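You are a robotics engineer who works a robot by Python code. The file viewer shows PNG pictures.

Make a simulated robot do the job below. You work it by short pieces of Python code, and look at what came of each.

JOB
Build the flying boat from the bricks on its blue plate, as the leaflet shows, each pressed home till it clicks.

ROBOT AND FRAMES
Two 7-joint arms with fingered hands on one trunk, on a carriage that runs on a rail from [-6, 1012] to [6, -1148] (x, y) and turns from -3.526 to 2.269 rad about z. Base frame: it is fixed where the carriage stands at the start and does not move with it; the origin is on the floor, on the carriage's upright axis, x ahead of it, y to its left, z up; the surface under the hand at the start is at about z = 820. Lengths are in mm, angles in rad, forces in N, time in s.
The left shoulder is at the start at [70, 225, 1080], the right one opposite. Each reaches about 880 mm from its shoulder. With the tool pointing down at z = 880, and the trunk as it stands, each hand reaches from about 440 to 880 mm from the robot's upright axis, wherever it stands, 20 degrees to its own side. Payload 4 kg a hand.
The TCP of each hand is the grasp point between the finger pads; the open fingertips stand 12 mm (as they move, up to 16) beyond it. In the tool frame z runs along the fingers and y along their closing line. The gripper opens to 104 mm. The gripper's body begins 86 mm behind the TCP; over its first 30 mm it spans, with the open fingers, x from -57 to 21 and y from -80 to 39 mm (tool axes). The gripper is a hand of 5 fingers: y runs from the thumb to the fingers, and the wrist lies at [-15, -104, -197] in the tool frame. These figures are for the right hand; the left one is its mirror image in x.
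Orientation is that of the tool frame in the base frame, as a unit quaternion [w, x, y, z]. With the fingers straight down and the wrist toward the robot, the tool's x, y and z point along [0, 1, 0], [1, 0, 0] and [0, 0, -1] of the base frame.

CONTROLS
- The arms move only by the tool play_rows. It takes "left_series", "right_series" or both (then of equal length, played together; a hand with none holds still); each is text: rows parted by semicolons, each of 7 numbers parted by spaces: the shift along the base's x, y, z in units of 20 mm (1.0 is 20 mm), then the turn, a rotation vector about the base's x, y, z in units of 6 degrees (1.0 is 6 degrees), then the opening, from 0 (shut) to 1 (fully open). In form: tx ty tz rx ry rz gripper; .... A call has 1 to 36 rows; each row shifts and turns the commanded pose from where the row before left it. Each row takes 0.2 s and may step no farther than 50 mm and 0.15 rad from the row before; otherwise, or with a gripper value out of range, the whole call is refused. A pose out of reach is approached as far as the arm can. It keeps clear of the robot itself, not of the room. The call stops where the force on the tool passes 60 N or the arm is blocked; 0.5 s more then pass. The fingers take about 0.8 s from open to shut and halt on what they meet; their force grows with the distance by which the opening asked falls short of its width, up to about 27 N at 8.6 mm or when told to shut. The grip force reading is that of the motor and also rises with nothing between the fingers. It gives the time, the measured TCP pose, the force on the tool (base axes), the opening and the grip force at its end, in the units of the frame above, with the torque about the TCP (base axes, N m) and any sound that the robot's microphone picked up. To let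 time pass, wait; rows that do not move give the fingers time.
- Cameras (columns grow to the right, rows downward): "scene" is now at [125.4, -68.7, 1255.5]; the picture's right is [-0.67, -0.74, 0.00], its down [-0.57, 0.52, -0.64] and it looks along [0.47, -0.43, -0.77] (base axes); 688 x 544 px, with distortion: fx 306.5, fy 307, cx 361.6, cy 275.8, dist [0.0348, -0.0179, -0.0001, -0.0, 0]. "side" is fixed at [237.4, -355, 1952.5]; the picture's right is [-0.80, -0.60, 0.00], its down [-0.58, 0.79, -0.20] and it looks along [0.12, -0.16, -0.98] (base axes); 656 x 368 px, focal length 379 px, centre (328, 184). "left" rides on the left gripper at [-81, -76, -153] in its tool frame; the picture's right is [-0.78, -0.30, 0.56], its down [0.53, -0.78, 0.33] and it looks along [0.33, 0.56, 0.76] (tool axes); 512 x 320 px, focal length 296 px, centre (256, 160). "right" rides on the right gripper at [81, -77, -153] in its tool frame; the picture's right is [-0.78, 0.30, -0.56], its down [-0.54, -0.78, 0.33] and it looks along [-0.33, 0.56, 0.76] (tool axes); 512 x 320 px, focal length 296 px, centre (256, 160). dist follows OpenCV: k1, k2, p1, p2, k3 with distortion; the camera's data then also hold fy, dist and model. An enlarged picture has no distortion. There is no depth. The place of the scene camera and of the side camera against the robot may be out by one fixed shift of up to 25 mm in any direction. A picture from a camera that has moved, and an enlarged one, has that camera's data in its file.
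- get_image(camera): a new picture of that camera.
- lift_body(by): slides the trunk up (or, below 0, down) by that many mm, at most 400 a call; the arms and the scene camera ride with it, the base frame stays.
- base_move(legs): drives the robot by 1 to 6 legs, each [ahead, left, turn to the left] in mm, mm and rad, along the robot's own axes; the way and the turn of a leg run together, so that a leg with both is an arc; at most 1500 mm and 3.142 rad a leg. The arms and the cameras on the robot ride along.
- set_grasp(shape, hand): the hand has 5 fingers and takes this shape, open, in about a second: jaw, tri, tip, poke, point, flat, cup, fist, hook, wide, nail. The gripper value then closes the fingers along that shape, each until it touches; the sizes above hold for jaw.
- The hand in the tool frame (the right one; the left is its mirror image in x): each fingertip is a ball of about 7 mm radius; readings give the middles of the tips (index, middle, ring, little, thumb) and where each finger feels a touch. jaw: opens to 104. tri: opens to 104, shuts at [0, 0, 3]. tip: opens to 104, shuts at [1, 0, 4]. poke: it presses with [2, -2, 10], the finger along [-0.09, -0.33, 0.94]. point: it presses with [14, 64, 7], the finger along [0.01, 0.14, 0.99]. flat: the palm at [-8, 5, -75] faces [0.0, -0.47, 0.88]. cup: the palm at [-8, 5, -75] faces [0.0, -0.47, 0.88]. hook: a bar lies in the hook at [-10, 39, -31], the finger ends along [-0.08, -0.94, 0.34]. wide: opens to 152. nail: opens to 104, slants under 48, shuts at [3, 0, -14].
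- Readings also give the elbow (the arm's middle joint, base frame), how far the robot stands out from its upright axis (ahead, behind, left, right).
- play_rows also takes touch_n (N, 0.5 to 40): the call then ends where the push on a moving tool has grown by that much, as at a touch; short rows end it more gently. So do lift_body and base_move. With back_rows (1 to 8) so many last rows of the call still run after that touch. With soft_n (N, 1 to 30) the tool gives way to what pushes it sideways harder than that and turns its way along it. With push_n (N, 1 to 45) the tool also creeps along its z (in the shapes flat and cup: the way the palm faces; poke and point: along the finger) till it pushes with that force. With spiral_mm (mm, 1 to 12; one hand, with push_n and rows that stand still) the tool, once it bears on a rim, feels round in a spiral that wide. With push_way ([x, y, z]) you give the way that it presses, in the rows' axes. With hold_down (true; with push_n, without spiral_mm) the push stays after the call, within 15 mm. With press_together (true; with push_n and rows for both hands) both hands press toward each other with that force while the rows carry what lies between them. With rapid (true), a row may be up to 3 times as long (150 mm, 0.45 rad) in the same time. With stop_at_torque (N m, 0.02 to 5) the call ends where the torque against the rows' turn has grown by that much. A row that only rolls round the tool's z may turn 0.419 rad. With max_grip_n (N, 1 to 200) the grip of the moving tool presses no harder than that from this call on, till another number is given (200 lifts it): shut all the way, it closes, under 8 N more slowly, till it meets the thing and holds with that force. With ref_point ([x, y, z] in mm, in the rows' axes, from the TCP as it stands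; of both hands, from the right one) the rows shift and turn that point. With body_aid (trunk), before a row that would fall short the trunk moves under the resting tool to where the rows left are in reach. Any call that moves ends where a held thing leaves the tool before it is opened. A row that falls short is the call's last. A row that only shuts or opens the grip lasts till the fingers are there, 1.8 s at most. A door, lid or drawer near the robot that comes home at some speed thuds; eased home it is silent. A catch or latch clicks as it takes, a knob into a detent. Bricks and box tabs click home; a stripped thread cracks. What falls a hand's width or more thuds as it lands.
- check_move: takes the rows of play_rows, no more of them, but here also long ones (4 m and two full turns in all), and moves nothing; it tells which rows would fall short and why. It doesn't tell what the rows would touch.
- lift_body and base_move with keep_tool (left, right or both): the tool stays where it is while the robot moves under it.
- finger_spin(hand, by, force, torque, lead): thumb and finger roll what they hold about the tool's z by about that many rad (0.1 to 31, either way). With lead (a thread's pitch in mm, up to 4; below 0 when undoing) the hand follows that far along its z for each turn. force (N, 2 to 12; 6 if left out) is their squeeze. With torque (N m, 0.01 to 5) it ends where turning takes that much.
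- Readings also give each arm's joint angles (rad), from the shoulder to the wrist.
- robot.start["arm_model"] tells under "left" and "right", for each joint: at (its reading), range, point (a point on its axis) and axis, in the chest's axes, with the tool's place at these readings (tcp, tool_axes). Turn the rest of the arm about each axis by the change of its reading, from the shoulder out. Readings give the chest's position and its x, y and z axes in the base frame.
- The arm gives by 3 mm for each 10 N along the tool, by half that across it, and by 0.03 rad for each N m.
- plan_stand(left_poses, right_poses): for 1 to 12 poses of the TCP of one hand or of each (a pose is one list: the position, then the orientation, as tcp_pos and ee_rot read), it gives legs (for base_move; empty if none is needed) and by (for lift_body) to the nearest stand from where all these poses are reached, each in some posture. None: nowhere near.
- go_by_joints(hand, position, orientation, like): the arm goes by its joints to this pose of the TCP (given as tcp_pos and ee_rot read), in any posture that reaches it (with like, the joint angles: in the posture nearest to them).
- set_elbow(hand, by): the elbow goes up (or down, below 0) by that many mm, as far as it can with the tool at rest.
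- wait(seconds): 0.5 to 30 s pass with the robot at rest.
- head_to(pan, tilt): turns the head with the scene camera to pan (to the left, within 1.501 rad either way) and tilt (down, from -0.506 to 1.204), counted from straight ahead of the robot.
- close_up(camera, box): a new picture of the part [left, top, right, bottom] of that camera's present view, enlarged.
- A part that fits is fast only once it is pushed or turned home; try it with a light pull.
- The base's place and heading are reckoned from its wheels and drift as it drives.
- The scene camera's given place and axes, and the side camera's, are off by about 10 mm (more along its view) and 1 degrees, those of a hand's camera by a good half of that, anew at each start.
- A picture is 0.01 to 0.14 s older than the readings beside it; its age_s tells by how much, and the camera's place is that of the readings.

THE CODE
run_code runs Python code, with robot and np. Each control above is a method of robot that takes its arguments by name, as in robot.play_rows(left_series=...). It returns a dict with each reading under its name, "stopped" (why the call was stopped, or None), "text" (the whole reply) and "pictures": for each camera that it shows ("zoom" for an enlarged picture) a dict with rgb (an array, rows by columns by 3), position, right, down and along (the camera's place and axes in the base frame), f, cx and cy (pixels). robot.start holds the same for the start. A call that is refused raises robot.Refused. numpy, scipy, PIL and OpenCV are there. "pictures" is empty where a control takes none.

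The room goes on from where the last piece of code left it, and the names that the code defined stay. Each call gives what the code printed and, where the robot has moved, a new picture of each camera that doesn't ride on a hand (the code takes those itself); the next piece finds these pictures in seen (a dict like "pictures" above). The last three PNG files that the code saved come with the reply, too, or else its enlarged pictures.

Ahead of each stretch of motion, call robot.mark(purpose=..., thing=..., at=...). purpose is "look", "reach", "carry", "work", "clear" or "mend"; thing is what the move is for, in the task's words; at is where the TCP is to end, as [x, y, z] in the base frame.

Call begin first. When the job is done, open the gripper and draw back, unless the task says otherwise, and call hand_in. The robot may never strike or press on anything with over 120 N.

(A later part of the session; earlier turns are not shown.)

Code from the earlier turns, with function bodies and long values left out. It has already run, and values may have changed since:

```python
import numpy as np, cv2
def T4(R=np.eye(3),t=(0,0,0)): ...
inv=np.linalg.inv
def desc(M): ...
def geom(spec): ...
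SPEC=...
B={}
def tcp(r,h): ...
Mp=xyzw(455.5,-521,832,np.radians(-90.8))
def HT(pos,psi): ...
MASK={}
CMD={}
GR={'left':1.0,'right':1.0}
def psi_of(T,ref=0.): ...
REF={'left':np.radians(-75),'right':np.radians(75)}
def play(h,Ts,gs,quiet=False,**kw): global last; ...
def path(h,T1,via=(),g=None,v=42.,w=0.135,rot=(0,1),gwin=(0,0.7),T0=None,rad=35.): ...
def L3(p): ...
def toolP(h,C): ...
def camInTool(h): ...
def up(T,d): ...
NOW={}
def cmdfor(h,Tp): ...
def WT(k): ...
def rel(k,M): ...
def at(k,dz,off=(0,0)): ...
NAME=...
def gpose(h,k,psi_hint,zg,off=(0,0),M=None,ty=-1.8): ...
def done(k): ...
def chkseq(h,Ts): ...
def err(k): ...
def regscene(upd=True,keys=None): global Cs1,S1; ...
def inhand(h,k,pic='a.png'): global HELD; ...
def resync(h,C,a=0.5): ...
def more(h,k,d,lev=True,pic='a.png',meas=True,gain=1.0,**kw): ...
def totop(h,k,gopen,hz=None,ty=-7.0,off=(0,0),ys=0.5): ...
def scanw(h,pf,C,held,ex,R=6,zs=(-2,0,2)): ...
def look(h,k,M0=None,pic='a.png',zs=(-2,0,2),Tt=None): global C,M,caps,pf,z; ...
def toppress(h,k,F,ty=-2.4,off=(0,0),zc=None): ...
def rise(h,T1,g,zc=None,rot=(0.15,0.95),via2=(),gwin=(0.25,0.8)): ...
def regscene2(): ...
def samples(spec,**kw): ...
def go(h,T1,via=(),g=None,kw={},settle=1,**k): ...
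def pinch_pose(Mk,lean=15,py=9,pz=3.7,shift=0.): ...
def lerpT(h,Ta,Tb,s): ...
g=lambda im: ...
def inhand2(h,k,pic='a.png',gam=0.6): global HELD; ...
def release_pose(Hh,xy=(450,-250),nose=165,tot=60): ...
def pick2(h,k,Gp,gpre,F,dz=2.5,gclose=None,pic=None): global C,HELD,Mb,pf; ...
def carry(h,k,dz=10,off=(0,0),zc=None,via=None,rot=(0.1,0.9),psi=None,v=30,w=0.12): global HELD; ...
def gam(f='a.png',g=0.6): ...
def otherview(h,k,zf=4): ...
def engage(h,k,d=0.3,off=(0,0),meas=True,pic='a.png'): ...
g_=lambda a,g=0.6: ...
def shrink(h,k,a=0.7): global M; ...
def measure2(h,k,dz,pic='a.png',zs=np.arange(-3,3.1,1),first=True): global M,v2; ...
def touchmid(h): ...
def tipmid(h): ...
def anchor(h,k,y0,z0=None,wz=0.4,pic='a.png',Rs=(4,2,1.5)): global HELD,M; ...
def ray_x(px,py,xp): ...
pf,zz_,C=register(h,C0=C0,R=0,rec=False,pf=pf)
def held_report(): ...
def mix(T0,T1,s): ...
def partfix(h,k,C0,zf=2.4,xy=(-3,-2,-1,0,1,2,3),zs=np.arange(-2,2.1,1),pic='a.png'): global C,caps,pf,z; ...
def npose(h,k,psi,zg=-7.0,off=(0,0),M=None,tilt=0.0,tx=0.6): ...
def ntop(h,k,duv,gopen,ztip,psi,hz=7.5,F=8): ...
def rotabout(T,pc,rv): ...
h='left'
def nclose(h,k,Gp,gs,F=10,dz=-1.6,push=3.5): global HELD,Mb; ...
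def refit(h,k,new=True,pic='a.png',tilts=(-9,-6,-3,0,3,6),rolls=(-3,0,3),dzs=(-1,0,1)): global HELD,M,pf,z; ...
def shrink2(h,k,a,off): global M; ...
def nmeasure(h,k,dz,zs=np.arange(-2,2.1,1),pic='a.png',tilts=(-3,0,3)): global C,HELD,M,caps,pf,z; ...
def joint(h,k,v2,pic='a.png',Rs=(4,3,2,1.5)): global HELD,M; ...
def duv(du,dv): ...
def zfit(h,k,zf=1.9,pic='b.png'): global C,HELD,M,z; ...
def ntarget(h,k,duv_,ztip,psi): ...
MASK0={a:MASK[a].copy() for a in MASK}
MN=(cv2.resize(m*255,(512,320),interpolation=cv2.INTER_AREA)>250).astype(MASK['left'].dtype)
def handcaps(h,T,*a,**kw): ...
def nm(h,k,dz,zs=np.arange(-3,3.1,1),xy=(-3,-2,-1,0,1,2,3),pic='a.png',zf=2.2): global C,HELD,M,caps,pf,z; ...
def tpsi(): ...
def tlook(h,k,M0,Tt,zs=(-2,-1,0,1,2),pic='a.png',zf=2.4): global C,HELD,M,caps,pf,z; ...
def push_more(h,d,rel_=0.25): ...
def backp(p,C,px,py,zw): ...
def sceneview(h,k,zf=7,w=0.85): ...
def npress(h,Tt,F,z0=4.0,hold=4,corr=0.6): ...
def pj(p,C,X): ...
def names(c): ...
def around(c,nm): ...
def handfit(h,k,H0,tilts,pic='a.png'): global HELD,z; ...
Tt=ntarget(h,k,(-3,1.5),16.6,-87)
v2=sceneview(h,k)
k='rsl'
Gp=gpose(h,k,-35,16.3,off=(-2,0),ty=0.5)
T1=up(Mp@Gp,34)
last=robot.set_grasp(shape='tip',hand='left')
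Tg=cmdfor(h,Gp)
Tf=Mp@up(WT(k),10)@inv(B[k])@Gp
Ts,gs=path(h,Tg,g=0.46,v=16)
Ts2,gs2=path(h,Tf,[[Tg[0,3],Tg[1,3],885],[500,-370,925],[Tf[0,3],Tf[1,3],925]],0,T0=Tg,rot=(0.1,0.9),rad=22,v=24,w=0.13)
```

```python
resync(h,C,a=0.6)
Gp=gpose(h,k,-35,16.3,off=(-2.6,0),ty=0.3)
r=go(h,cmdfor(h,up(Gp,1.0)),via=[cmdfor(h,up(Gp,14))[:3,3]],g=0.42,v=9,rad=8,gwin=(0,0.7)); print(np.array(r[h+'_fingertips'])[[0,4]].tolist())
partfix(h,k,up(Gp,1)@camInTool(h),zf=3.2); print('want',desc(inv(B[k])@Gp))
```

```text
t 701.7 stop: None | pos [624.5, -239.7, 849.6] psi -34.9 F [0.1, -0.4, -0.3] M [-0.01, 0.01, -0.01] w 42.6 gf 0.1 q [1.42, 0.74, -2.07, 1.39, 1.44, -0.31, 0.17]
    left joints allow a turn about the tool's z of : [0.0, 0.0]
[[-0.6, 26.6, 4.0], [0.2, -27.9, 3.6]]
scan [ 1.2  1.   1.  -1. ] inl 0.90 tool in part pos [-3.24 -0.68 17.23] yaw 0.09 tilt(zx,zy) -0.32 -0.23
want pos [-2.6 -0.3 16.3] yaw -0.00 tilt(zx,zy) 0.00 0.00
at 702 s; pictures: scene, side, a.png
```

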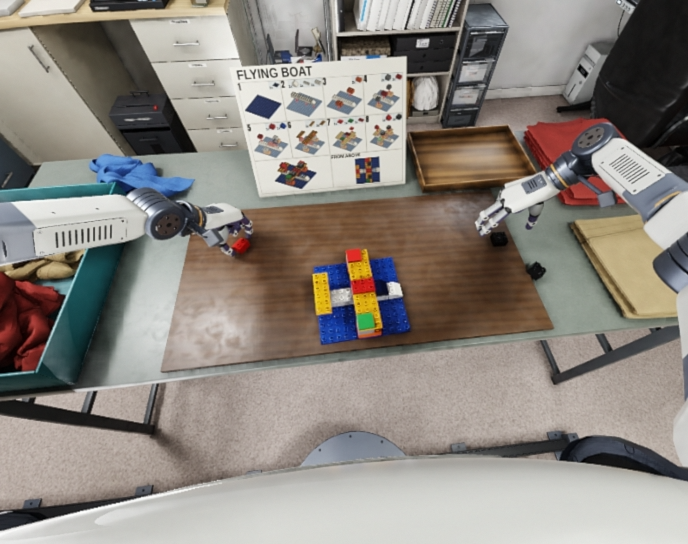

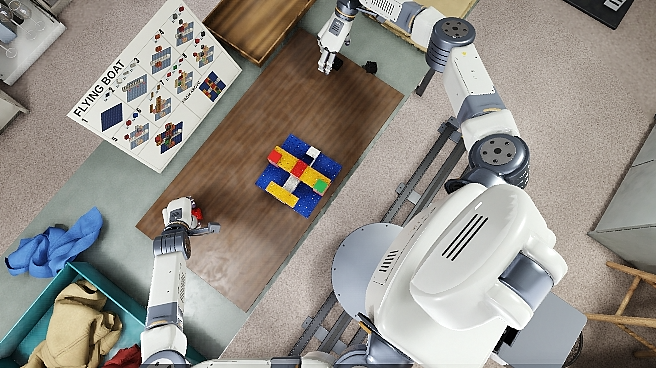

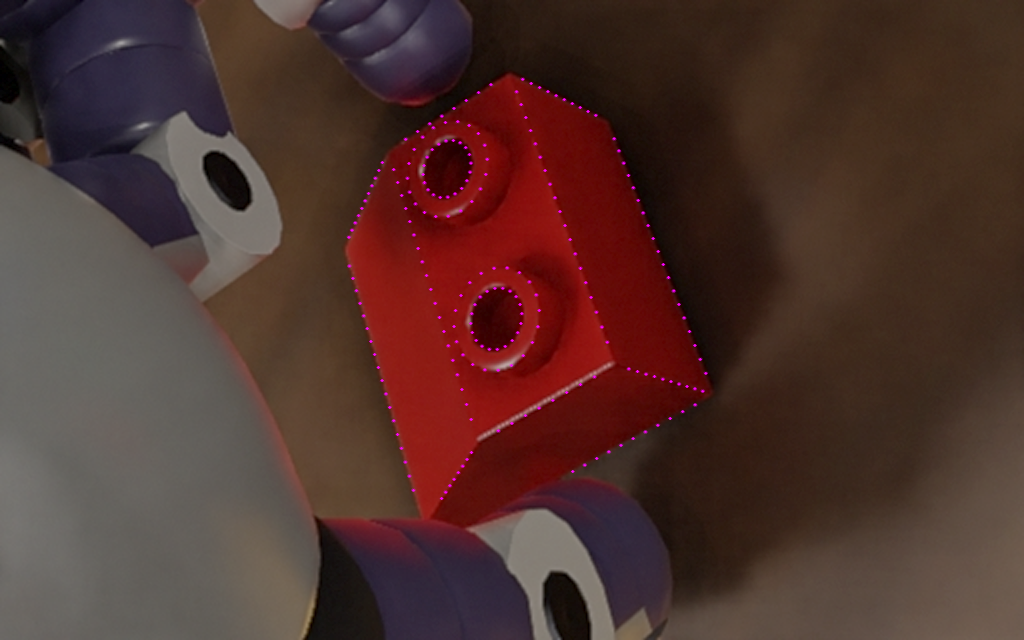

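```python
Gq=mix(toolP(h,C),Gp,0.8); T1=cmdfor(h,Gq)
r=play(h,[T1]*5,[0.42,0.38,0.34,0,0],max_grip_n=10); print(np.array(r[h+'_fingertips'])[[0,4]].tolist())
HELD=inv(Gp)@B[k]; Mb=B.pop(k); NOW.pop(h,None); inhand(h,k,pic=None); held_report()
if last[h+'_finger_force']>7 and 26<last[h+'_width']<33:
    robot.mark(purpose='carry',thing=NAME[k],at=L3((Mp@at(k,0))[:3,3]))
    T1=CMD[h].copy(); r=play(h,[up(T1,d_) for d_ in (3,9,16)],[0.0]*3); print(np.array(r[h+'_fingertips'])[[0,4]].tolist())
    inhand(h,k); held_report()
```

```text
t 706.5 stop: None | pos [624.9, -238.9, 848.6] psi -34.9 F [0.2, 0.9, -0.1] M [0.01, -0.03, -0.02] w 28.8 gf 10.0 q [1.42, 0.74, -2.07, 1.38, 1.44, -0.31, 0.17]
    left_mean force : [-0.12, -0.15, 0.2]
    left_touch : [[-1.3, 16.3, 3.5], None, None, None, [0.0, -15.7, 2.4]]
    right_mean force : [-0.03, 0.03, 0.03]
    left joints allow a turn about the tool's z of : [0.0, 0.0]
[[-0.3, 20.9, 4.3], [-0.1, -21.5, 3.1]]
held fit n 338 inl 0.86 med 0.22 sd [0.157 0.188 0.276] [0.189 0.118 0.146]
  moved in hand pos [ 0.43 -0.93  0.36] yaw -0.92 tilt(zx,zy) -0.04 -0.79 | tool in brick [-3.031  0.806 15.935]
pos [ 3.03  0.63 15.94] yaw 0.92 tilt(zx,zy) -0.04 0.79
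touch in part [[-4.1, -15.6, 12.7], [-3.3, 16.5, 13.3]] tips [[-3.0, -20.2, 11.9], [-3.5, 22.3, 12.5]]
t 708.3 stop: None | pos [625.1, -238.0, 864.9] psi -34.9 F [0.5, -0.6, -0.1] M [0.02, 0.0, 0.01] w 28.8 gf 10.1 q [1.45, 0.76, -2.06, 1.42, 1.44, -0.34, 0.17]
    left_touch : [[-0.6, 15.8, 4.0], None, None, None, [-0.5, -14.8, 3.2]]
    left joints allow a turn about the tool's z of : [0.0, 0.0]
[[-0.3, 20.9, 4.3], [-0.1, -21.5, 3.1]]
held fit n 337 inl 0.80 med 0.37 sd [0.183 0.23  0.334] [0.214 0.159 0.197]
  moved in hand pos [ 0.26 -0.26 -0.47] yaw -0.01 tilt(zx,zy) -0.14 0.11 | tool in brick [-3.246  1.033 16.42 ]
pos [ 3.28  0.89 16.42] yaw 0.93 tilt(zx,zy) -0.18 0.68
touch in part [[-3.6, -14.8, 12.6], [-4.0, 15.8, 13.0]] tips [[-3.2, -19.9, 12.4], [-3.7, 22.5, 13.1]]
at 709 s; pictures: scene, side, a.png
```

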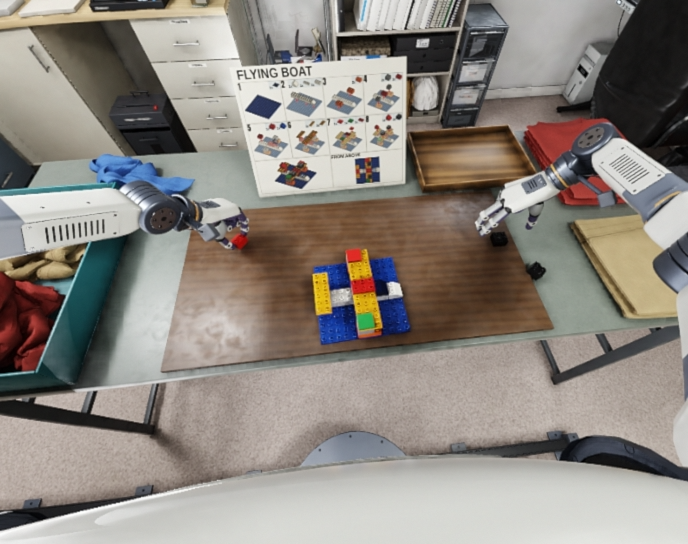

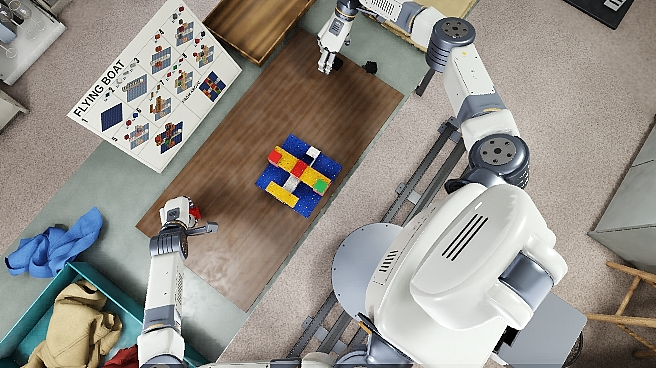

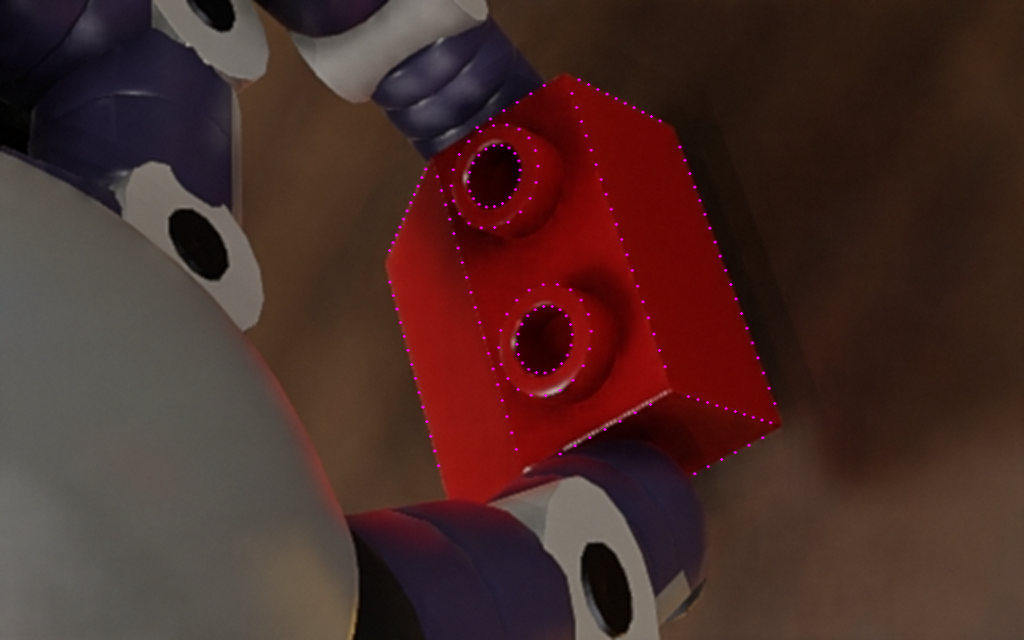

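```python
Tf=Mp@at(k,10); a1=np.degrees(psi_of(Tf,np.radians(-120))); print(Tf[:3,3],a1)
T1=HT([478,-372,922],np.radians(-165))
Ts,gs=path(h,T1,[[615,-245,885]],0,rot=(0.05,1.0),rad=22,v=16,w=0.12); print(len(Ts),[round(np.degrees(psi_of(T,np.radians(-100)))) for T in Ts])
r=go(h,T1,via=[[615,-245,885]],rot=(0.05,1.0),rad=22,v=16,w=0.12,settle=0)
inhand(h,k); held_report()
```

```text
[ 449.786 -431.464  909.218] -176.26282531669008
21 [-35, -41, -48, -55, -61, -68, -75, -81, -88, -95, -101, -108, -115, -121, -128, -134, -141, -148, -154, -161, -165]
t 715.6 stop: None | pos [477.3, -372.3, 921.8] psi -165.0 F [0.3, 0.6, 0.4] M [0.0, 0.0, -0.02] w 27.8 gf 9.7 q [1.38, 0.38, -1.75, 1.3, 2.06, -1.56, -2.03]
    left_touch : [[-1.0, 15.6, 3.9], None, None, None, [-1.1, -15.5, 3.1]]
    left joints allow a turn about the tool's z of : [1.396, -1.571]
held fit n 339 inl 0.77 med 0.33 sd [0.203 0.248 0.358] [0.23  0.132 0.178]
  moved in hand pos [-0.23  0.09 -0.26] yaw 0.96 tilt(zx,zy) -0.26 0.25 | tool in brick [-2.929  0.917 16.702]
pos [ 3.06  0.79 16.69] yaw -0.03 tilt(zx,zy) -0.44 0.43
touch in part [[-4.0, -14.7, 12.9], [-4.0, 16.4, 13.5]] tips [[-3.3, -20.0, 12.6], [-3.4, 22.5, 13.4]]
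at 716 s; pictures: scene, side, a.png
```

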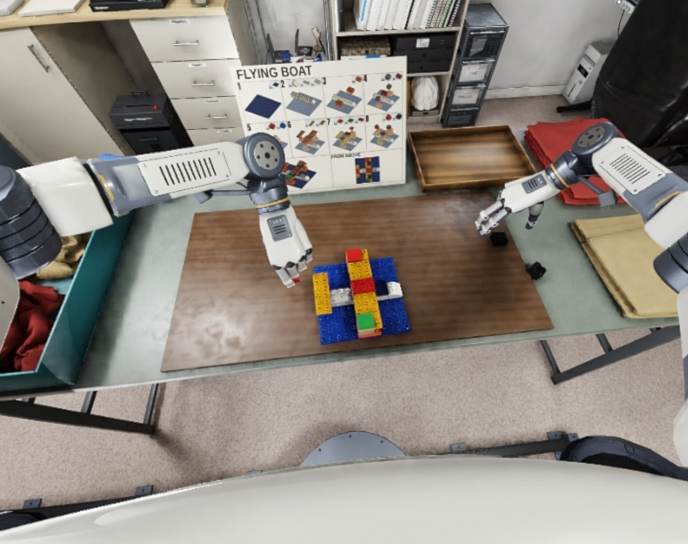

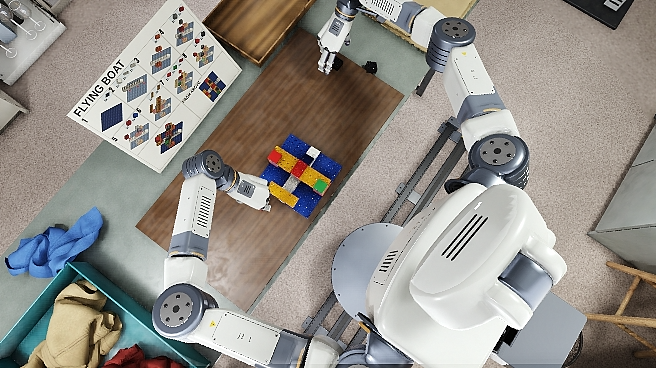

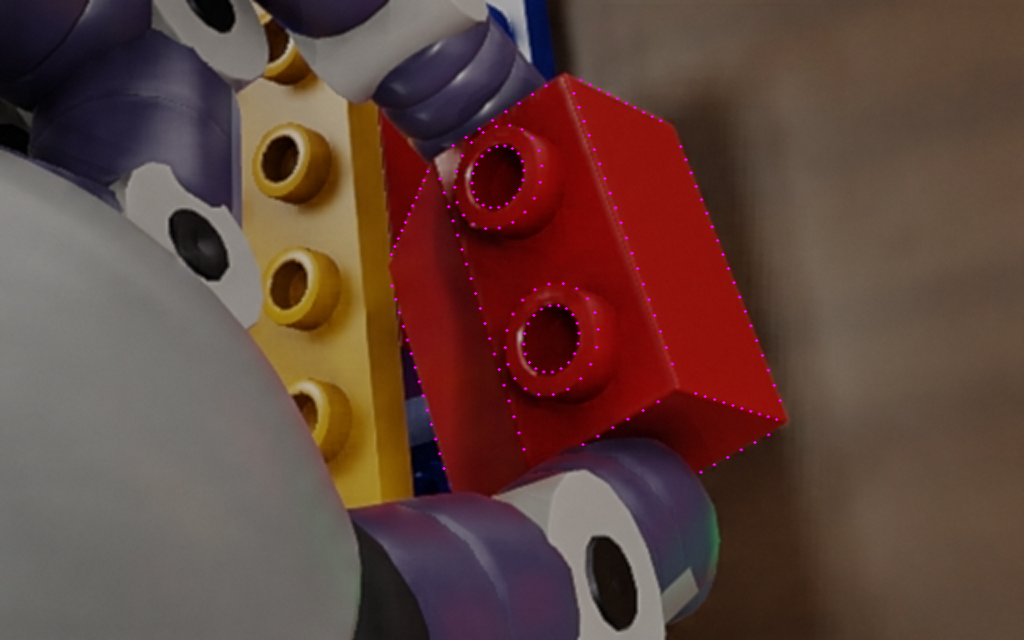

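```python
Tf=Mp@at(k,9)
r=go(h,Tf,via=[[Tf[0,3],Tf[1,3],921]],rot=(0,0.7),rad=14,v=16,w=0.08)
H0=HELD.copy()
nm(h,k,9,zs=np.arange(-4,3.1,1),zf=1.8,pic=None); zfit(h,k,zf=2.3,pic='a.png'); held_report(); v2=sceneview(h,k); joint(h,k,v2,pic='b.png'); held_report()
```

```text
t 720.0 stop: None | pos [448.7, -431.4, 908.6] psi -177.2 F [0.0, -0.4, 1.3] M [0.02, -0.01, 0.05] w 27.8 gf 10.0 q [1.35, 0.21, -1.77, 1.27, 2.01, -1.59, -2.08]
    left_touch : [[-1.0, 16.0, 3.7], None, None, None, [-0.7, -14.6, 3.5]]
    left joints allow a turn about the tool's z of : [1.222, -1.571]
scan [ 1.6 -1.   0.   0. ] left reg None n 1394 inl 0.72 sd [0.147 0.24  0.13 ]
inl 0.75 vs target pos [-0.63 -0.21  8.21] yaw -0.11 tilt(zx,zy) 0.28 0.44
pos [ 3.27  1.05 17.01] yaw -0.03 tilt(zx,zy) -0.35 0.09
touch in part [[-4.2, -14.9, 13.4], [-3.9, 15.7, 13.5]] tips [[-3.5, -19.8, 12.8], [-3.7, 22.7, 13.9]]
cam n 629 inl 0.74 part inl 0.89 vs target pos [-0.49 -0.38  7.98] yaw -0.26 tilt(zx,zy) -0.26 0.50
cam n 580 inl 0.71 part inl 0.82 vs target pos [-0.48 -0.54  7.79] yaw -0.27 tilt(zx,zy) -0.17 0.53
pos [ 3.47  1.24 17.23] yaw 0.11 tilt(zx,zy) -0.59 0.02
touch in part [[-4.3, -14.8, 13.6], [-4.1, 15.8, 13.8]] tips [[-3.6, -19.7, 13.0], [-3.9, 22.8, 14.2]]
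scene view [1.42 0.   0.5 ] n 2603 inl 0.74
joint n 341 inl 0.82 vs target pos [-0.45 -0.59  7.72] yaw -0.28 tilt(zx,zy) -0.16 0.56
pos [ 3.5   1.28 17.29] yaw 0.13 tilt(zx,zy) -0.59 -0.01
touch in part [[-4.3, -14.7, 13.6], [-4.1, 15.9, 13.8]] tips [[-3.6, -19.6, 13.0], [-3.9, 22.9, 14.2]]
at 729 s; pictures: scene, side, a.png, b.png
```

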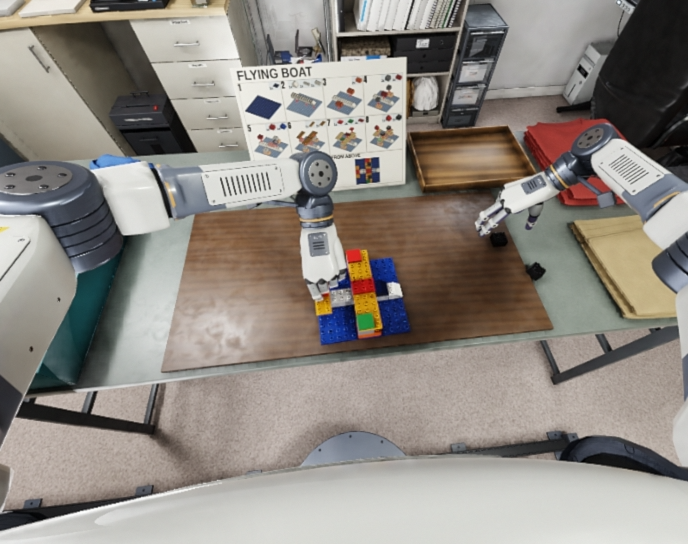

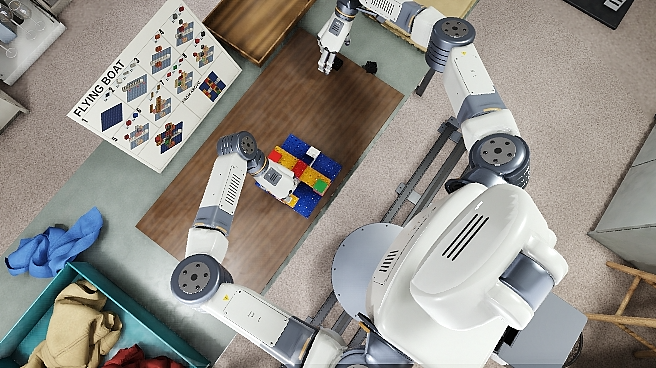

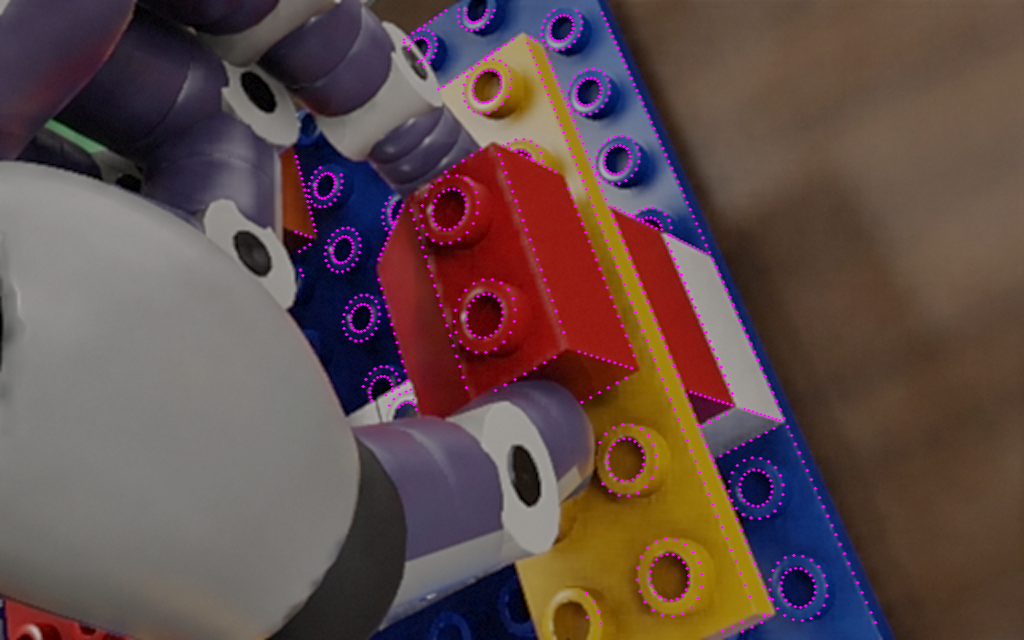

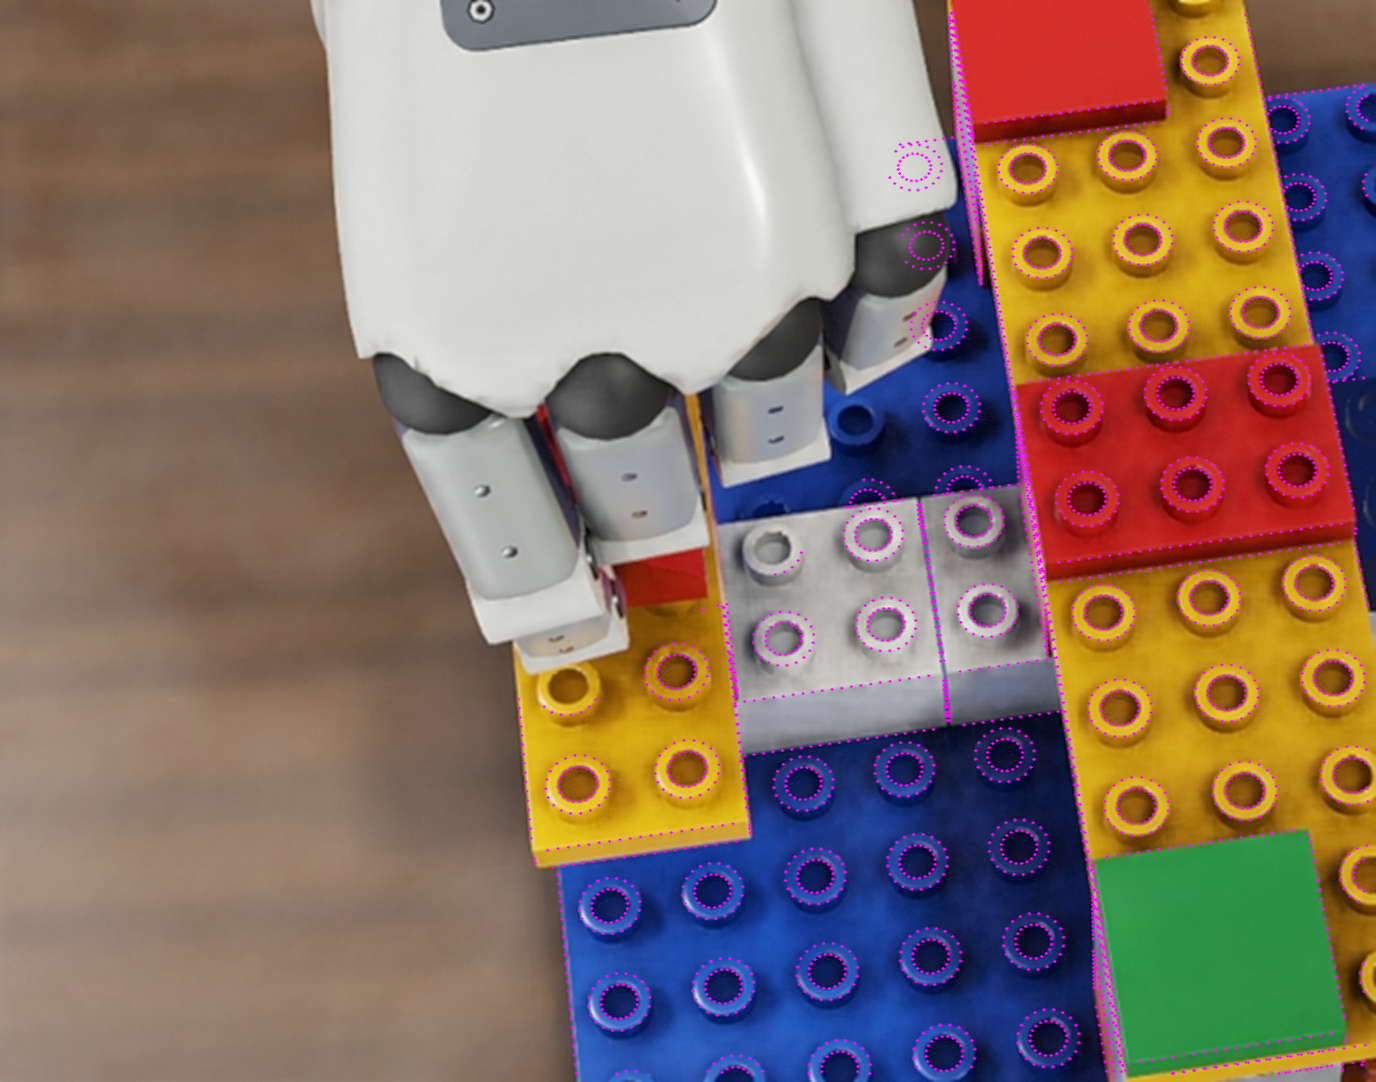

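```python
HELD[:3,3]=[3.0,0.75,16.3]; M=toolP(h,C)@HELD; print(desc(rel(k,M)))
shrink(h,k,0.85)
robot.mark(purpose='work',thing=NAME[k],at=L3((Mp@at(k,0))[:3,3]))
r=play(h,[cmdfor(h,at(k,x)) for x in (7.2,5.8,5.0,3.8,2.4,1.0,0.4,0.4)],[0]*8)
nm(h,k,3.2,zs=np.arange(-2,2.1,1),xy=(-2,-1,0,1,2),zf=1.8,pic=None); zfit(h,k,zf=2.4,pic='a.png'); held_report()
```

```text
pos [-0.94 -0.05  8.71] yaw -0.28 tilt(zx,zy) -0.16 0.56
t 730.4 stop: None | pos [448.3, -433.3, 902.4] psi -177.2 F [0.0, -0.5, 4.3] M [0.01, 0.0, -0.01] w 27.6 gf 9.7 q [1.34, 0.2, -1.77, 1.25, 2.0, -1.58, -2.09]
    left_touch : [[-0.2, 17.8, 3.5], None, None, None, [-0.5, -15.6, 2.9]]
    left joints allow a turn about the tool's z of : [1.222, -1.571]
scan [ 1.6  0.   0.  -1. ] left reg None n 1328 inl 0.71 sd [0.154 0.248 0.134]
inl 0.79 vs target pos [ 0.95 -0.48  2.22] yaw -0.06 tilt(zx,zy) -0.52 0.11
pos [ 3.71  1.41 16.37] yaw -0.22 tilt(zx,zy) -1.13 0.44
touch in part [[-3.7, -16.3, 13.1], [-3.9, 17.1, 13.4]] tips [[-4.2, -19.3, 13.1], [-4.1, 21.5, 12.8]]
cam n 610 inl 0.76 part inl 0.85 vs target pos [ 1.   -0.72  1.82] yaw -0.06 tilt(zx,zy) -1.08 0.17
cam n 609 inl 0.71 part inl 0.83 vs target pos [ 0.92 -0.72  1.91] yaw -0.14 tilt(zx,zy) -0.78 0.12
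pos [ 3.84  1.43 16.35] yaw -0.14 tilt(zx,zy) -1.26 0.41
touch in part [[-3.8, -16.3, 13.0], [-4.0, 17.1, 13.4]] tips [[-4.3, -19.3, 13.1], [-4.2, 21.5, 12.8]]
at 737 s; pictures: scene, side, a.png
```

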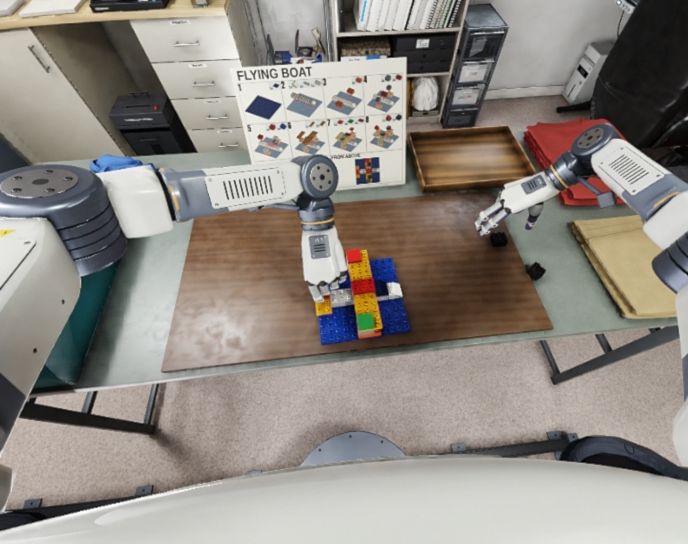

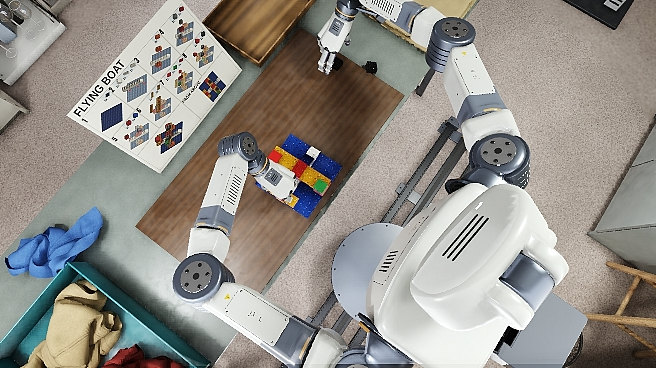

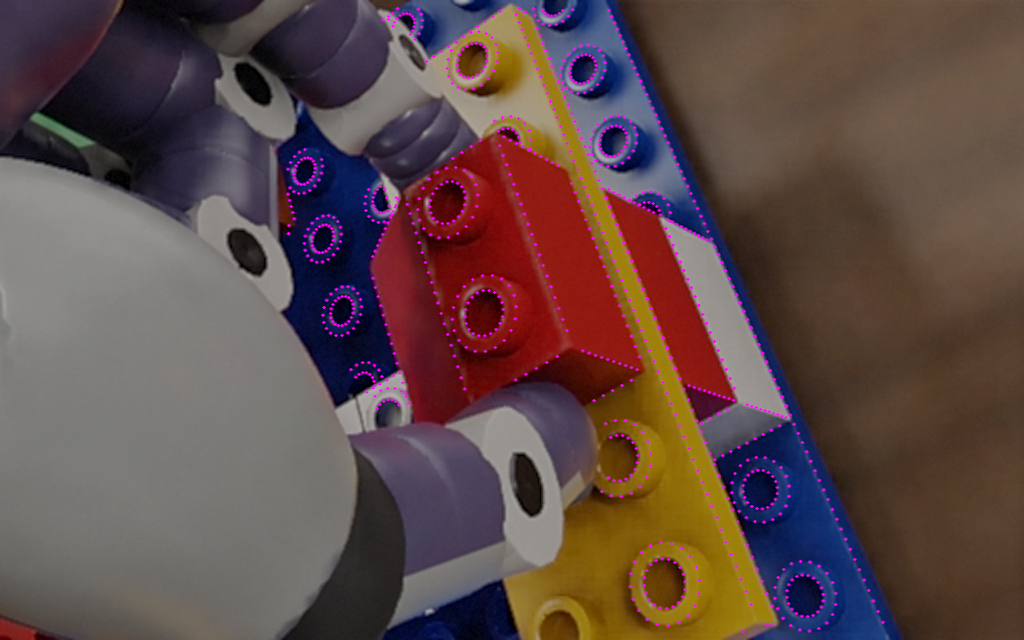

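```python
T0=CMD[h].copy(); Ta=up(T0,1.3); Tb=up(T0,4.3); Tb[:3,3]+=duv(1.0,0)
r=play(h,[Ta,Ta,Ta,Tb,Tb,Tb,Tb],[0,0.35,0.35,0.35,0.35,0,0],max_grip_n=19); print(np.array(r[h+'_fingertips'])[[0,4]].tolist())
HELD=T4(t=(-1.0,0,2.4))@HELD; HELD[:3,3]+=[-0.7,-0.6,-0.9]
nm(h,k,3.2,zs=np.arange(-2,2.1,1),xy=(-2,-1,0,1,2),zf=2.2,pic='a.png'); held_report()
```

```text
t 742.3 stop: None | pos [448.7, -434.8, 903.4] psi -177.1 F [0.0, -0.5, 0.0] M [0.01, 0.0, 0.06] w 27.8 gf 18.8 q [1.34, 0.2, -1.77, 1.26, 2.0, -1.58, -2.08]
    left_mean force : [0.12, -0.1, 0.01]
    left_touch : [[-3.5, 16.7, 3.7], None, None, None, [-1.3, -15.2, 3.3]]
    right_mean force : [-0.06, 0.07, 0.07]
    left joints allow a turn about the tool's z of : [1.222, -1.571]
[[-3.4, 19.6, 3.4], [-0.7, -20.0, 3.5]]
scan [ 1.62  2.    0.   -1.  ] left reg None n 1422 inl 0.73 sd [0.136 0.237 0.124]
inl 0.81 vs target pos [ 0.43 -0.51  2.41] yaw -0.30 tilt(zx,zy) -0.71 -0.57
pos [ 0.53  1.21 18.37] yaw 0.89 tilt(zx,zy) -1.31 1.09
touch in part [[-3.5, -15.3, 15.1], [-1.7, 16.7, 14.8]] tips [[-3.3, -18.2, 15.4], [-1.2, 21.5, 14.5]]
cam n 595 inl 0.72 part inl 0.87 vs target pos [ 0.82 -0.58  2.21] yaw -0.19 tilt(zx,zy) -0.99 -0.43
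pos [ 0.21  1.28 18.41] yaw 0.63 tilt(zx,zy) -1.47 0.98
touch in part [[-3.2, -15.2, 15.1], [-1.3, 16.7, 14.9]] tips [[-3.0, -18.1, 15.4], [-0.8, 21.5, 14.6]]
at 747 s; pictures: scene, side, a.png
```

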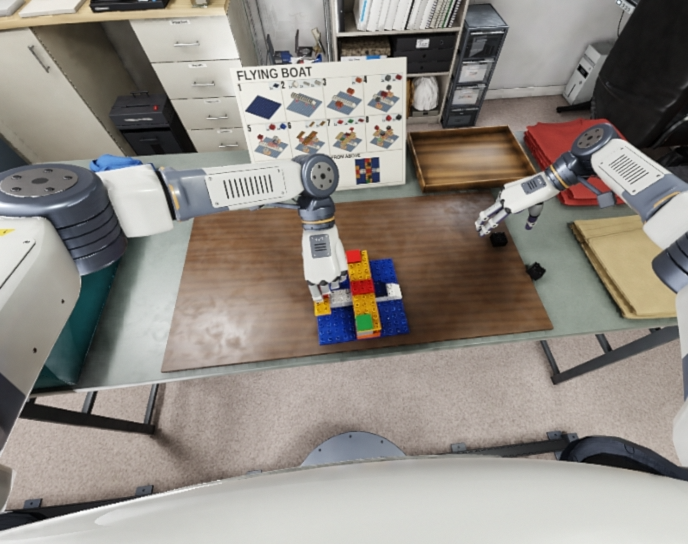

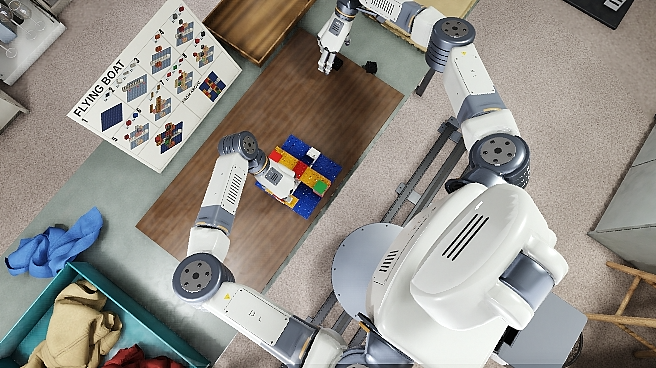

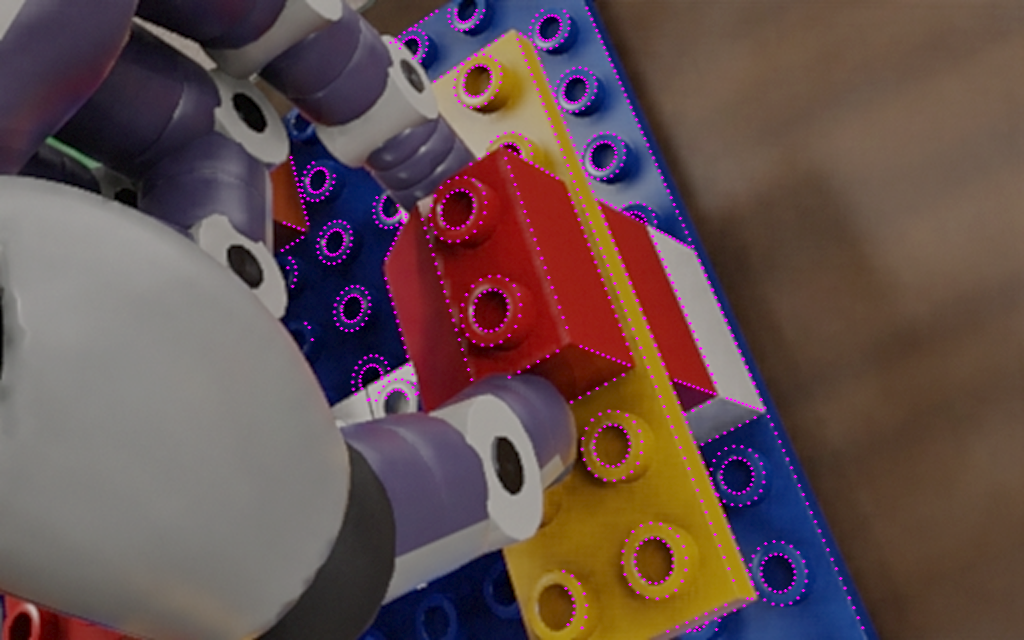

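```python
T0=CMD[h].copy()
ds=list(np.linspace(0,13.5,9)[1:])+[13.5]*3
r=play(h,[up(T0,-d_) for d_ in ds],[0]*len(ds)); print(np.array(r[h+'_fingertips'])[[0,4]].tolist())
HELD[2,3]-=2
nm(h,k,0,zs=np.arange(-3,3.1,1),xy=(-2,-1,0,1,2),zf=2.2,pic='a.png'); held_report()
```

```text
t 751.3 stop: None | pos [449.8, -435.6, 898.9] psi -177.2 F [0.3, 0.8, 16.1] M [0.02, 0.08, -0.03] w 28.2 gf 19.1 q [1.35, 0.19, -1.79, 1.24, 2.02, -1.57, -2.09]
    left_mean force : [0.66, 1.45, 15.92]
    left_touch : [[-2.4, 17.1, 4.0], None, None, None, [-3.2, -14.8, 1.6]]
    right_mean force : [-0.14, -0.18, -0.14]
    left joints allow a turn about the tool's z of : [1.222, -1.571]
    heard : click
[[-3.4, 19.6, 3.4], [-3.4, -20.1, 2.6]]
scan [ 1.61  1.   -1.   -1.  ] left reg None n 1277 inl 0.69 sd [0.153 0.245 0.133]
inl 0.77 vs target pos [ 0.55 -0.24 -0.56] yaw 0.26 tilt(zx,zy) -1.01 -0.27
pos [-0.32  1.15 16.67] yaw 0.21 tilt(zx,zy) -1.78 0.70
touch in part [[-1.6, -15.8, 12.9], [-2.5, 16.1, 15.0]] tips [[-2.6, -18.3, 13.6], [-2.7, 21.4, 13.9]]
cam n 572 inl 0.71 part inl 0.82 vs target pos [ 0.66 -0.3  -0.65] yaw 0.22 tilt(zx,zy) -1.22 -0.11
pos [-0.24  1.21 16.66] yaw 0.21 tilt(zx,zy) -1.94 0.56
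touch in part [[-1.7, -15.8, 12.9], [-2.5, 16.2, 15.0]] tips [[-2.6, -18.3, 13.5], [-2.8, 21.4, 14.0]]
at 756 s; pictures: scene, side, a.png
```

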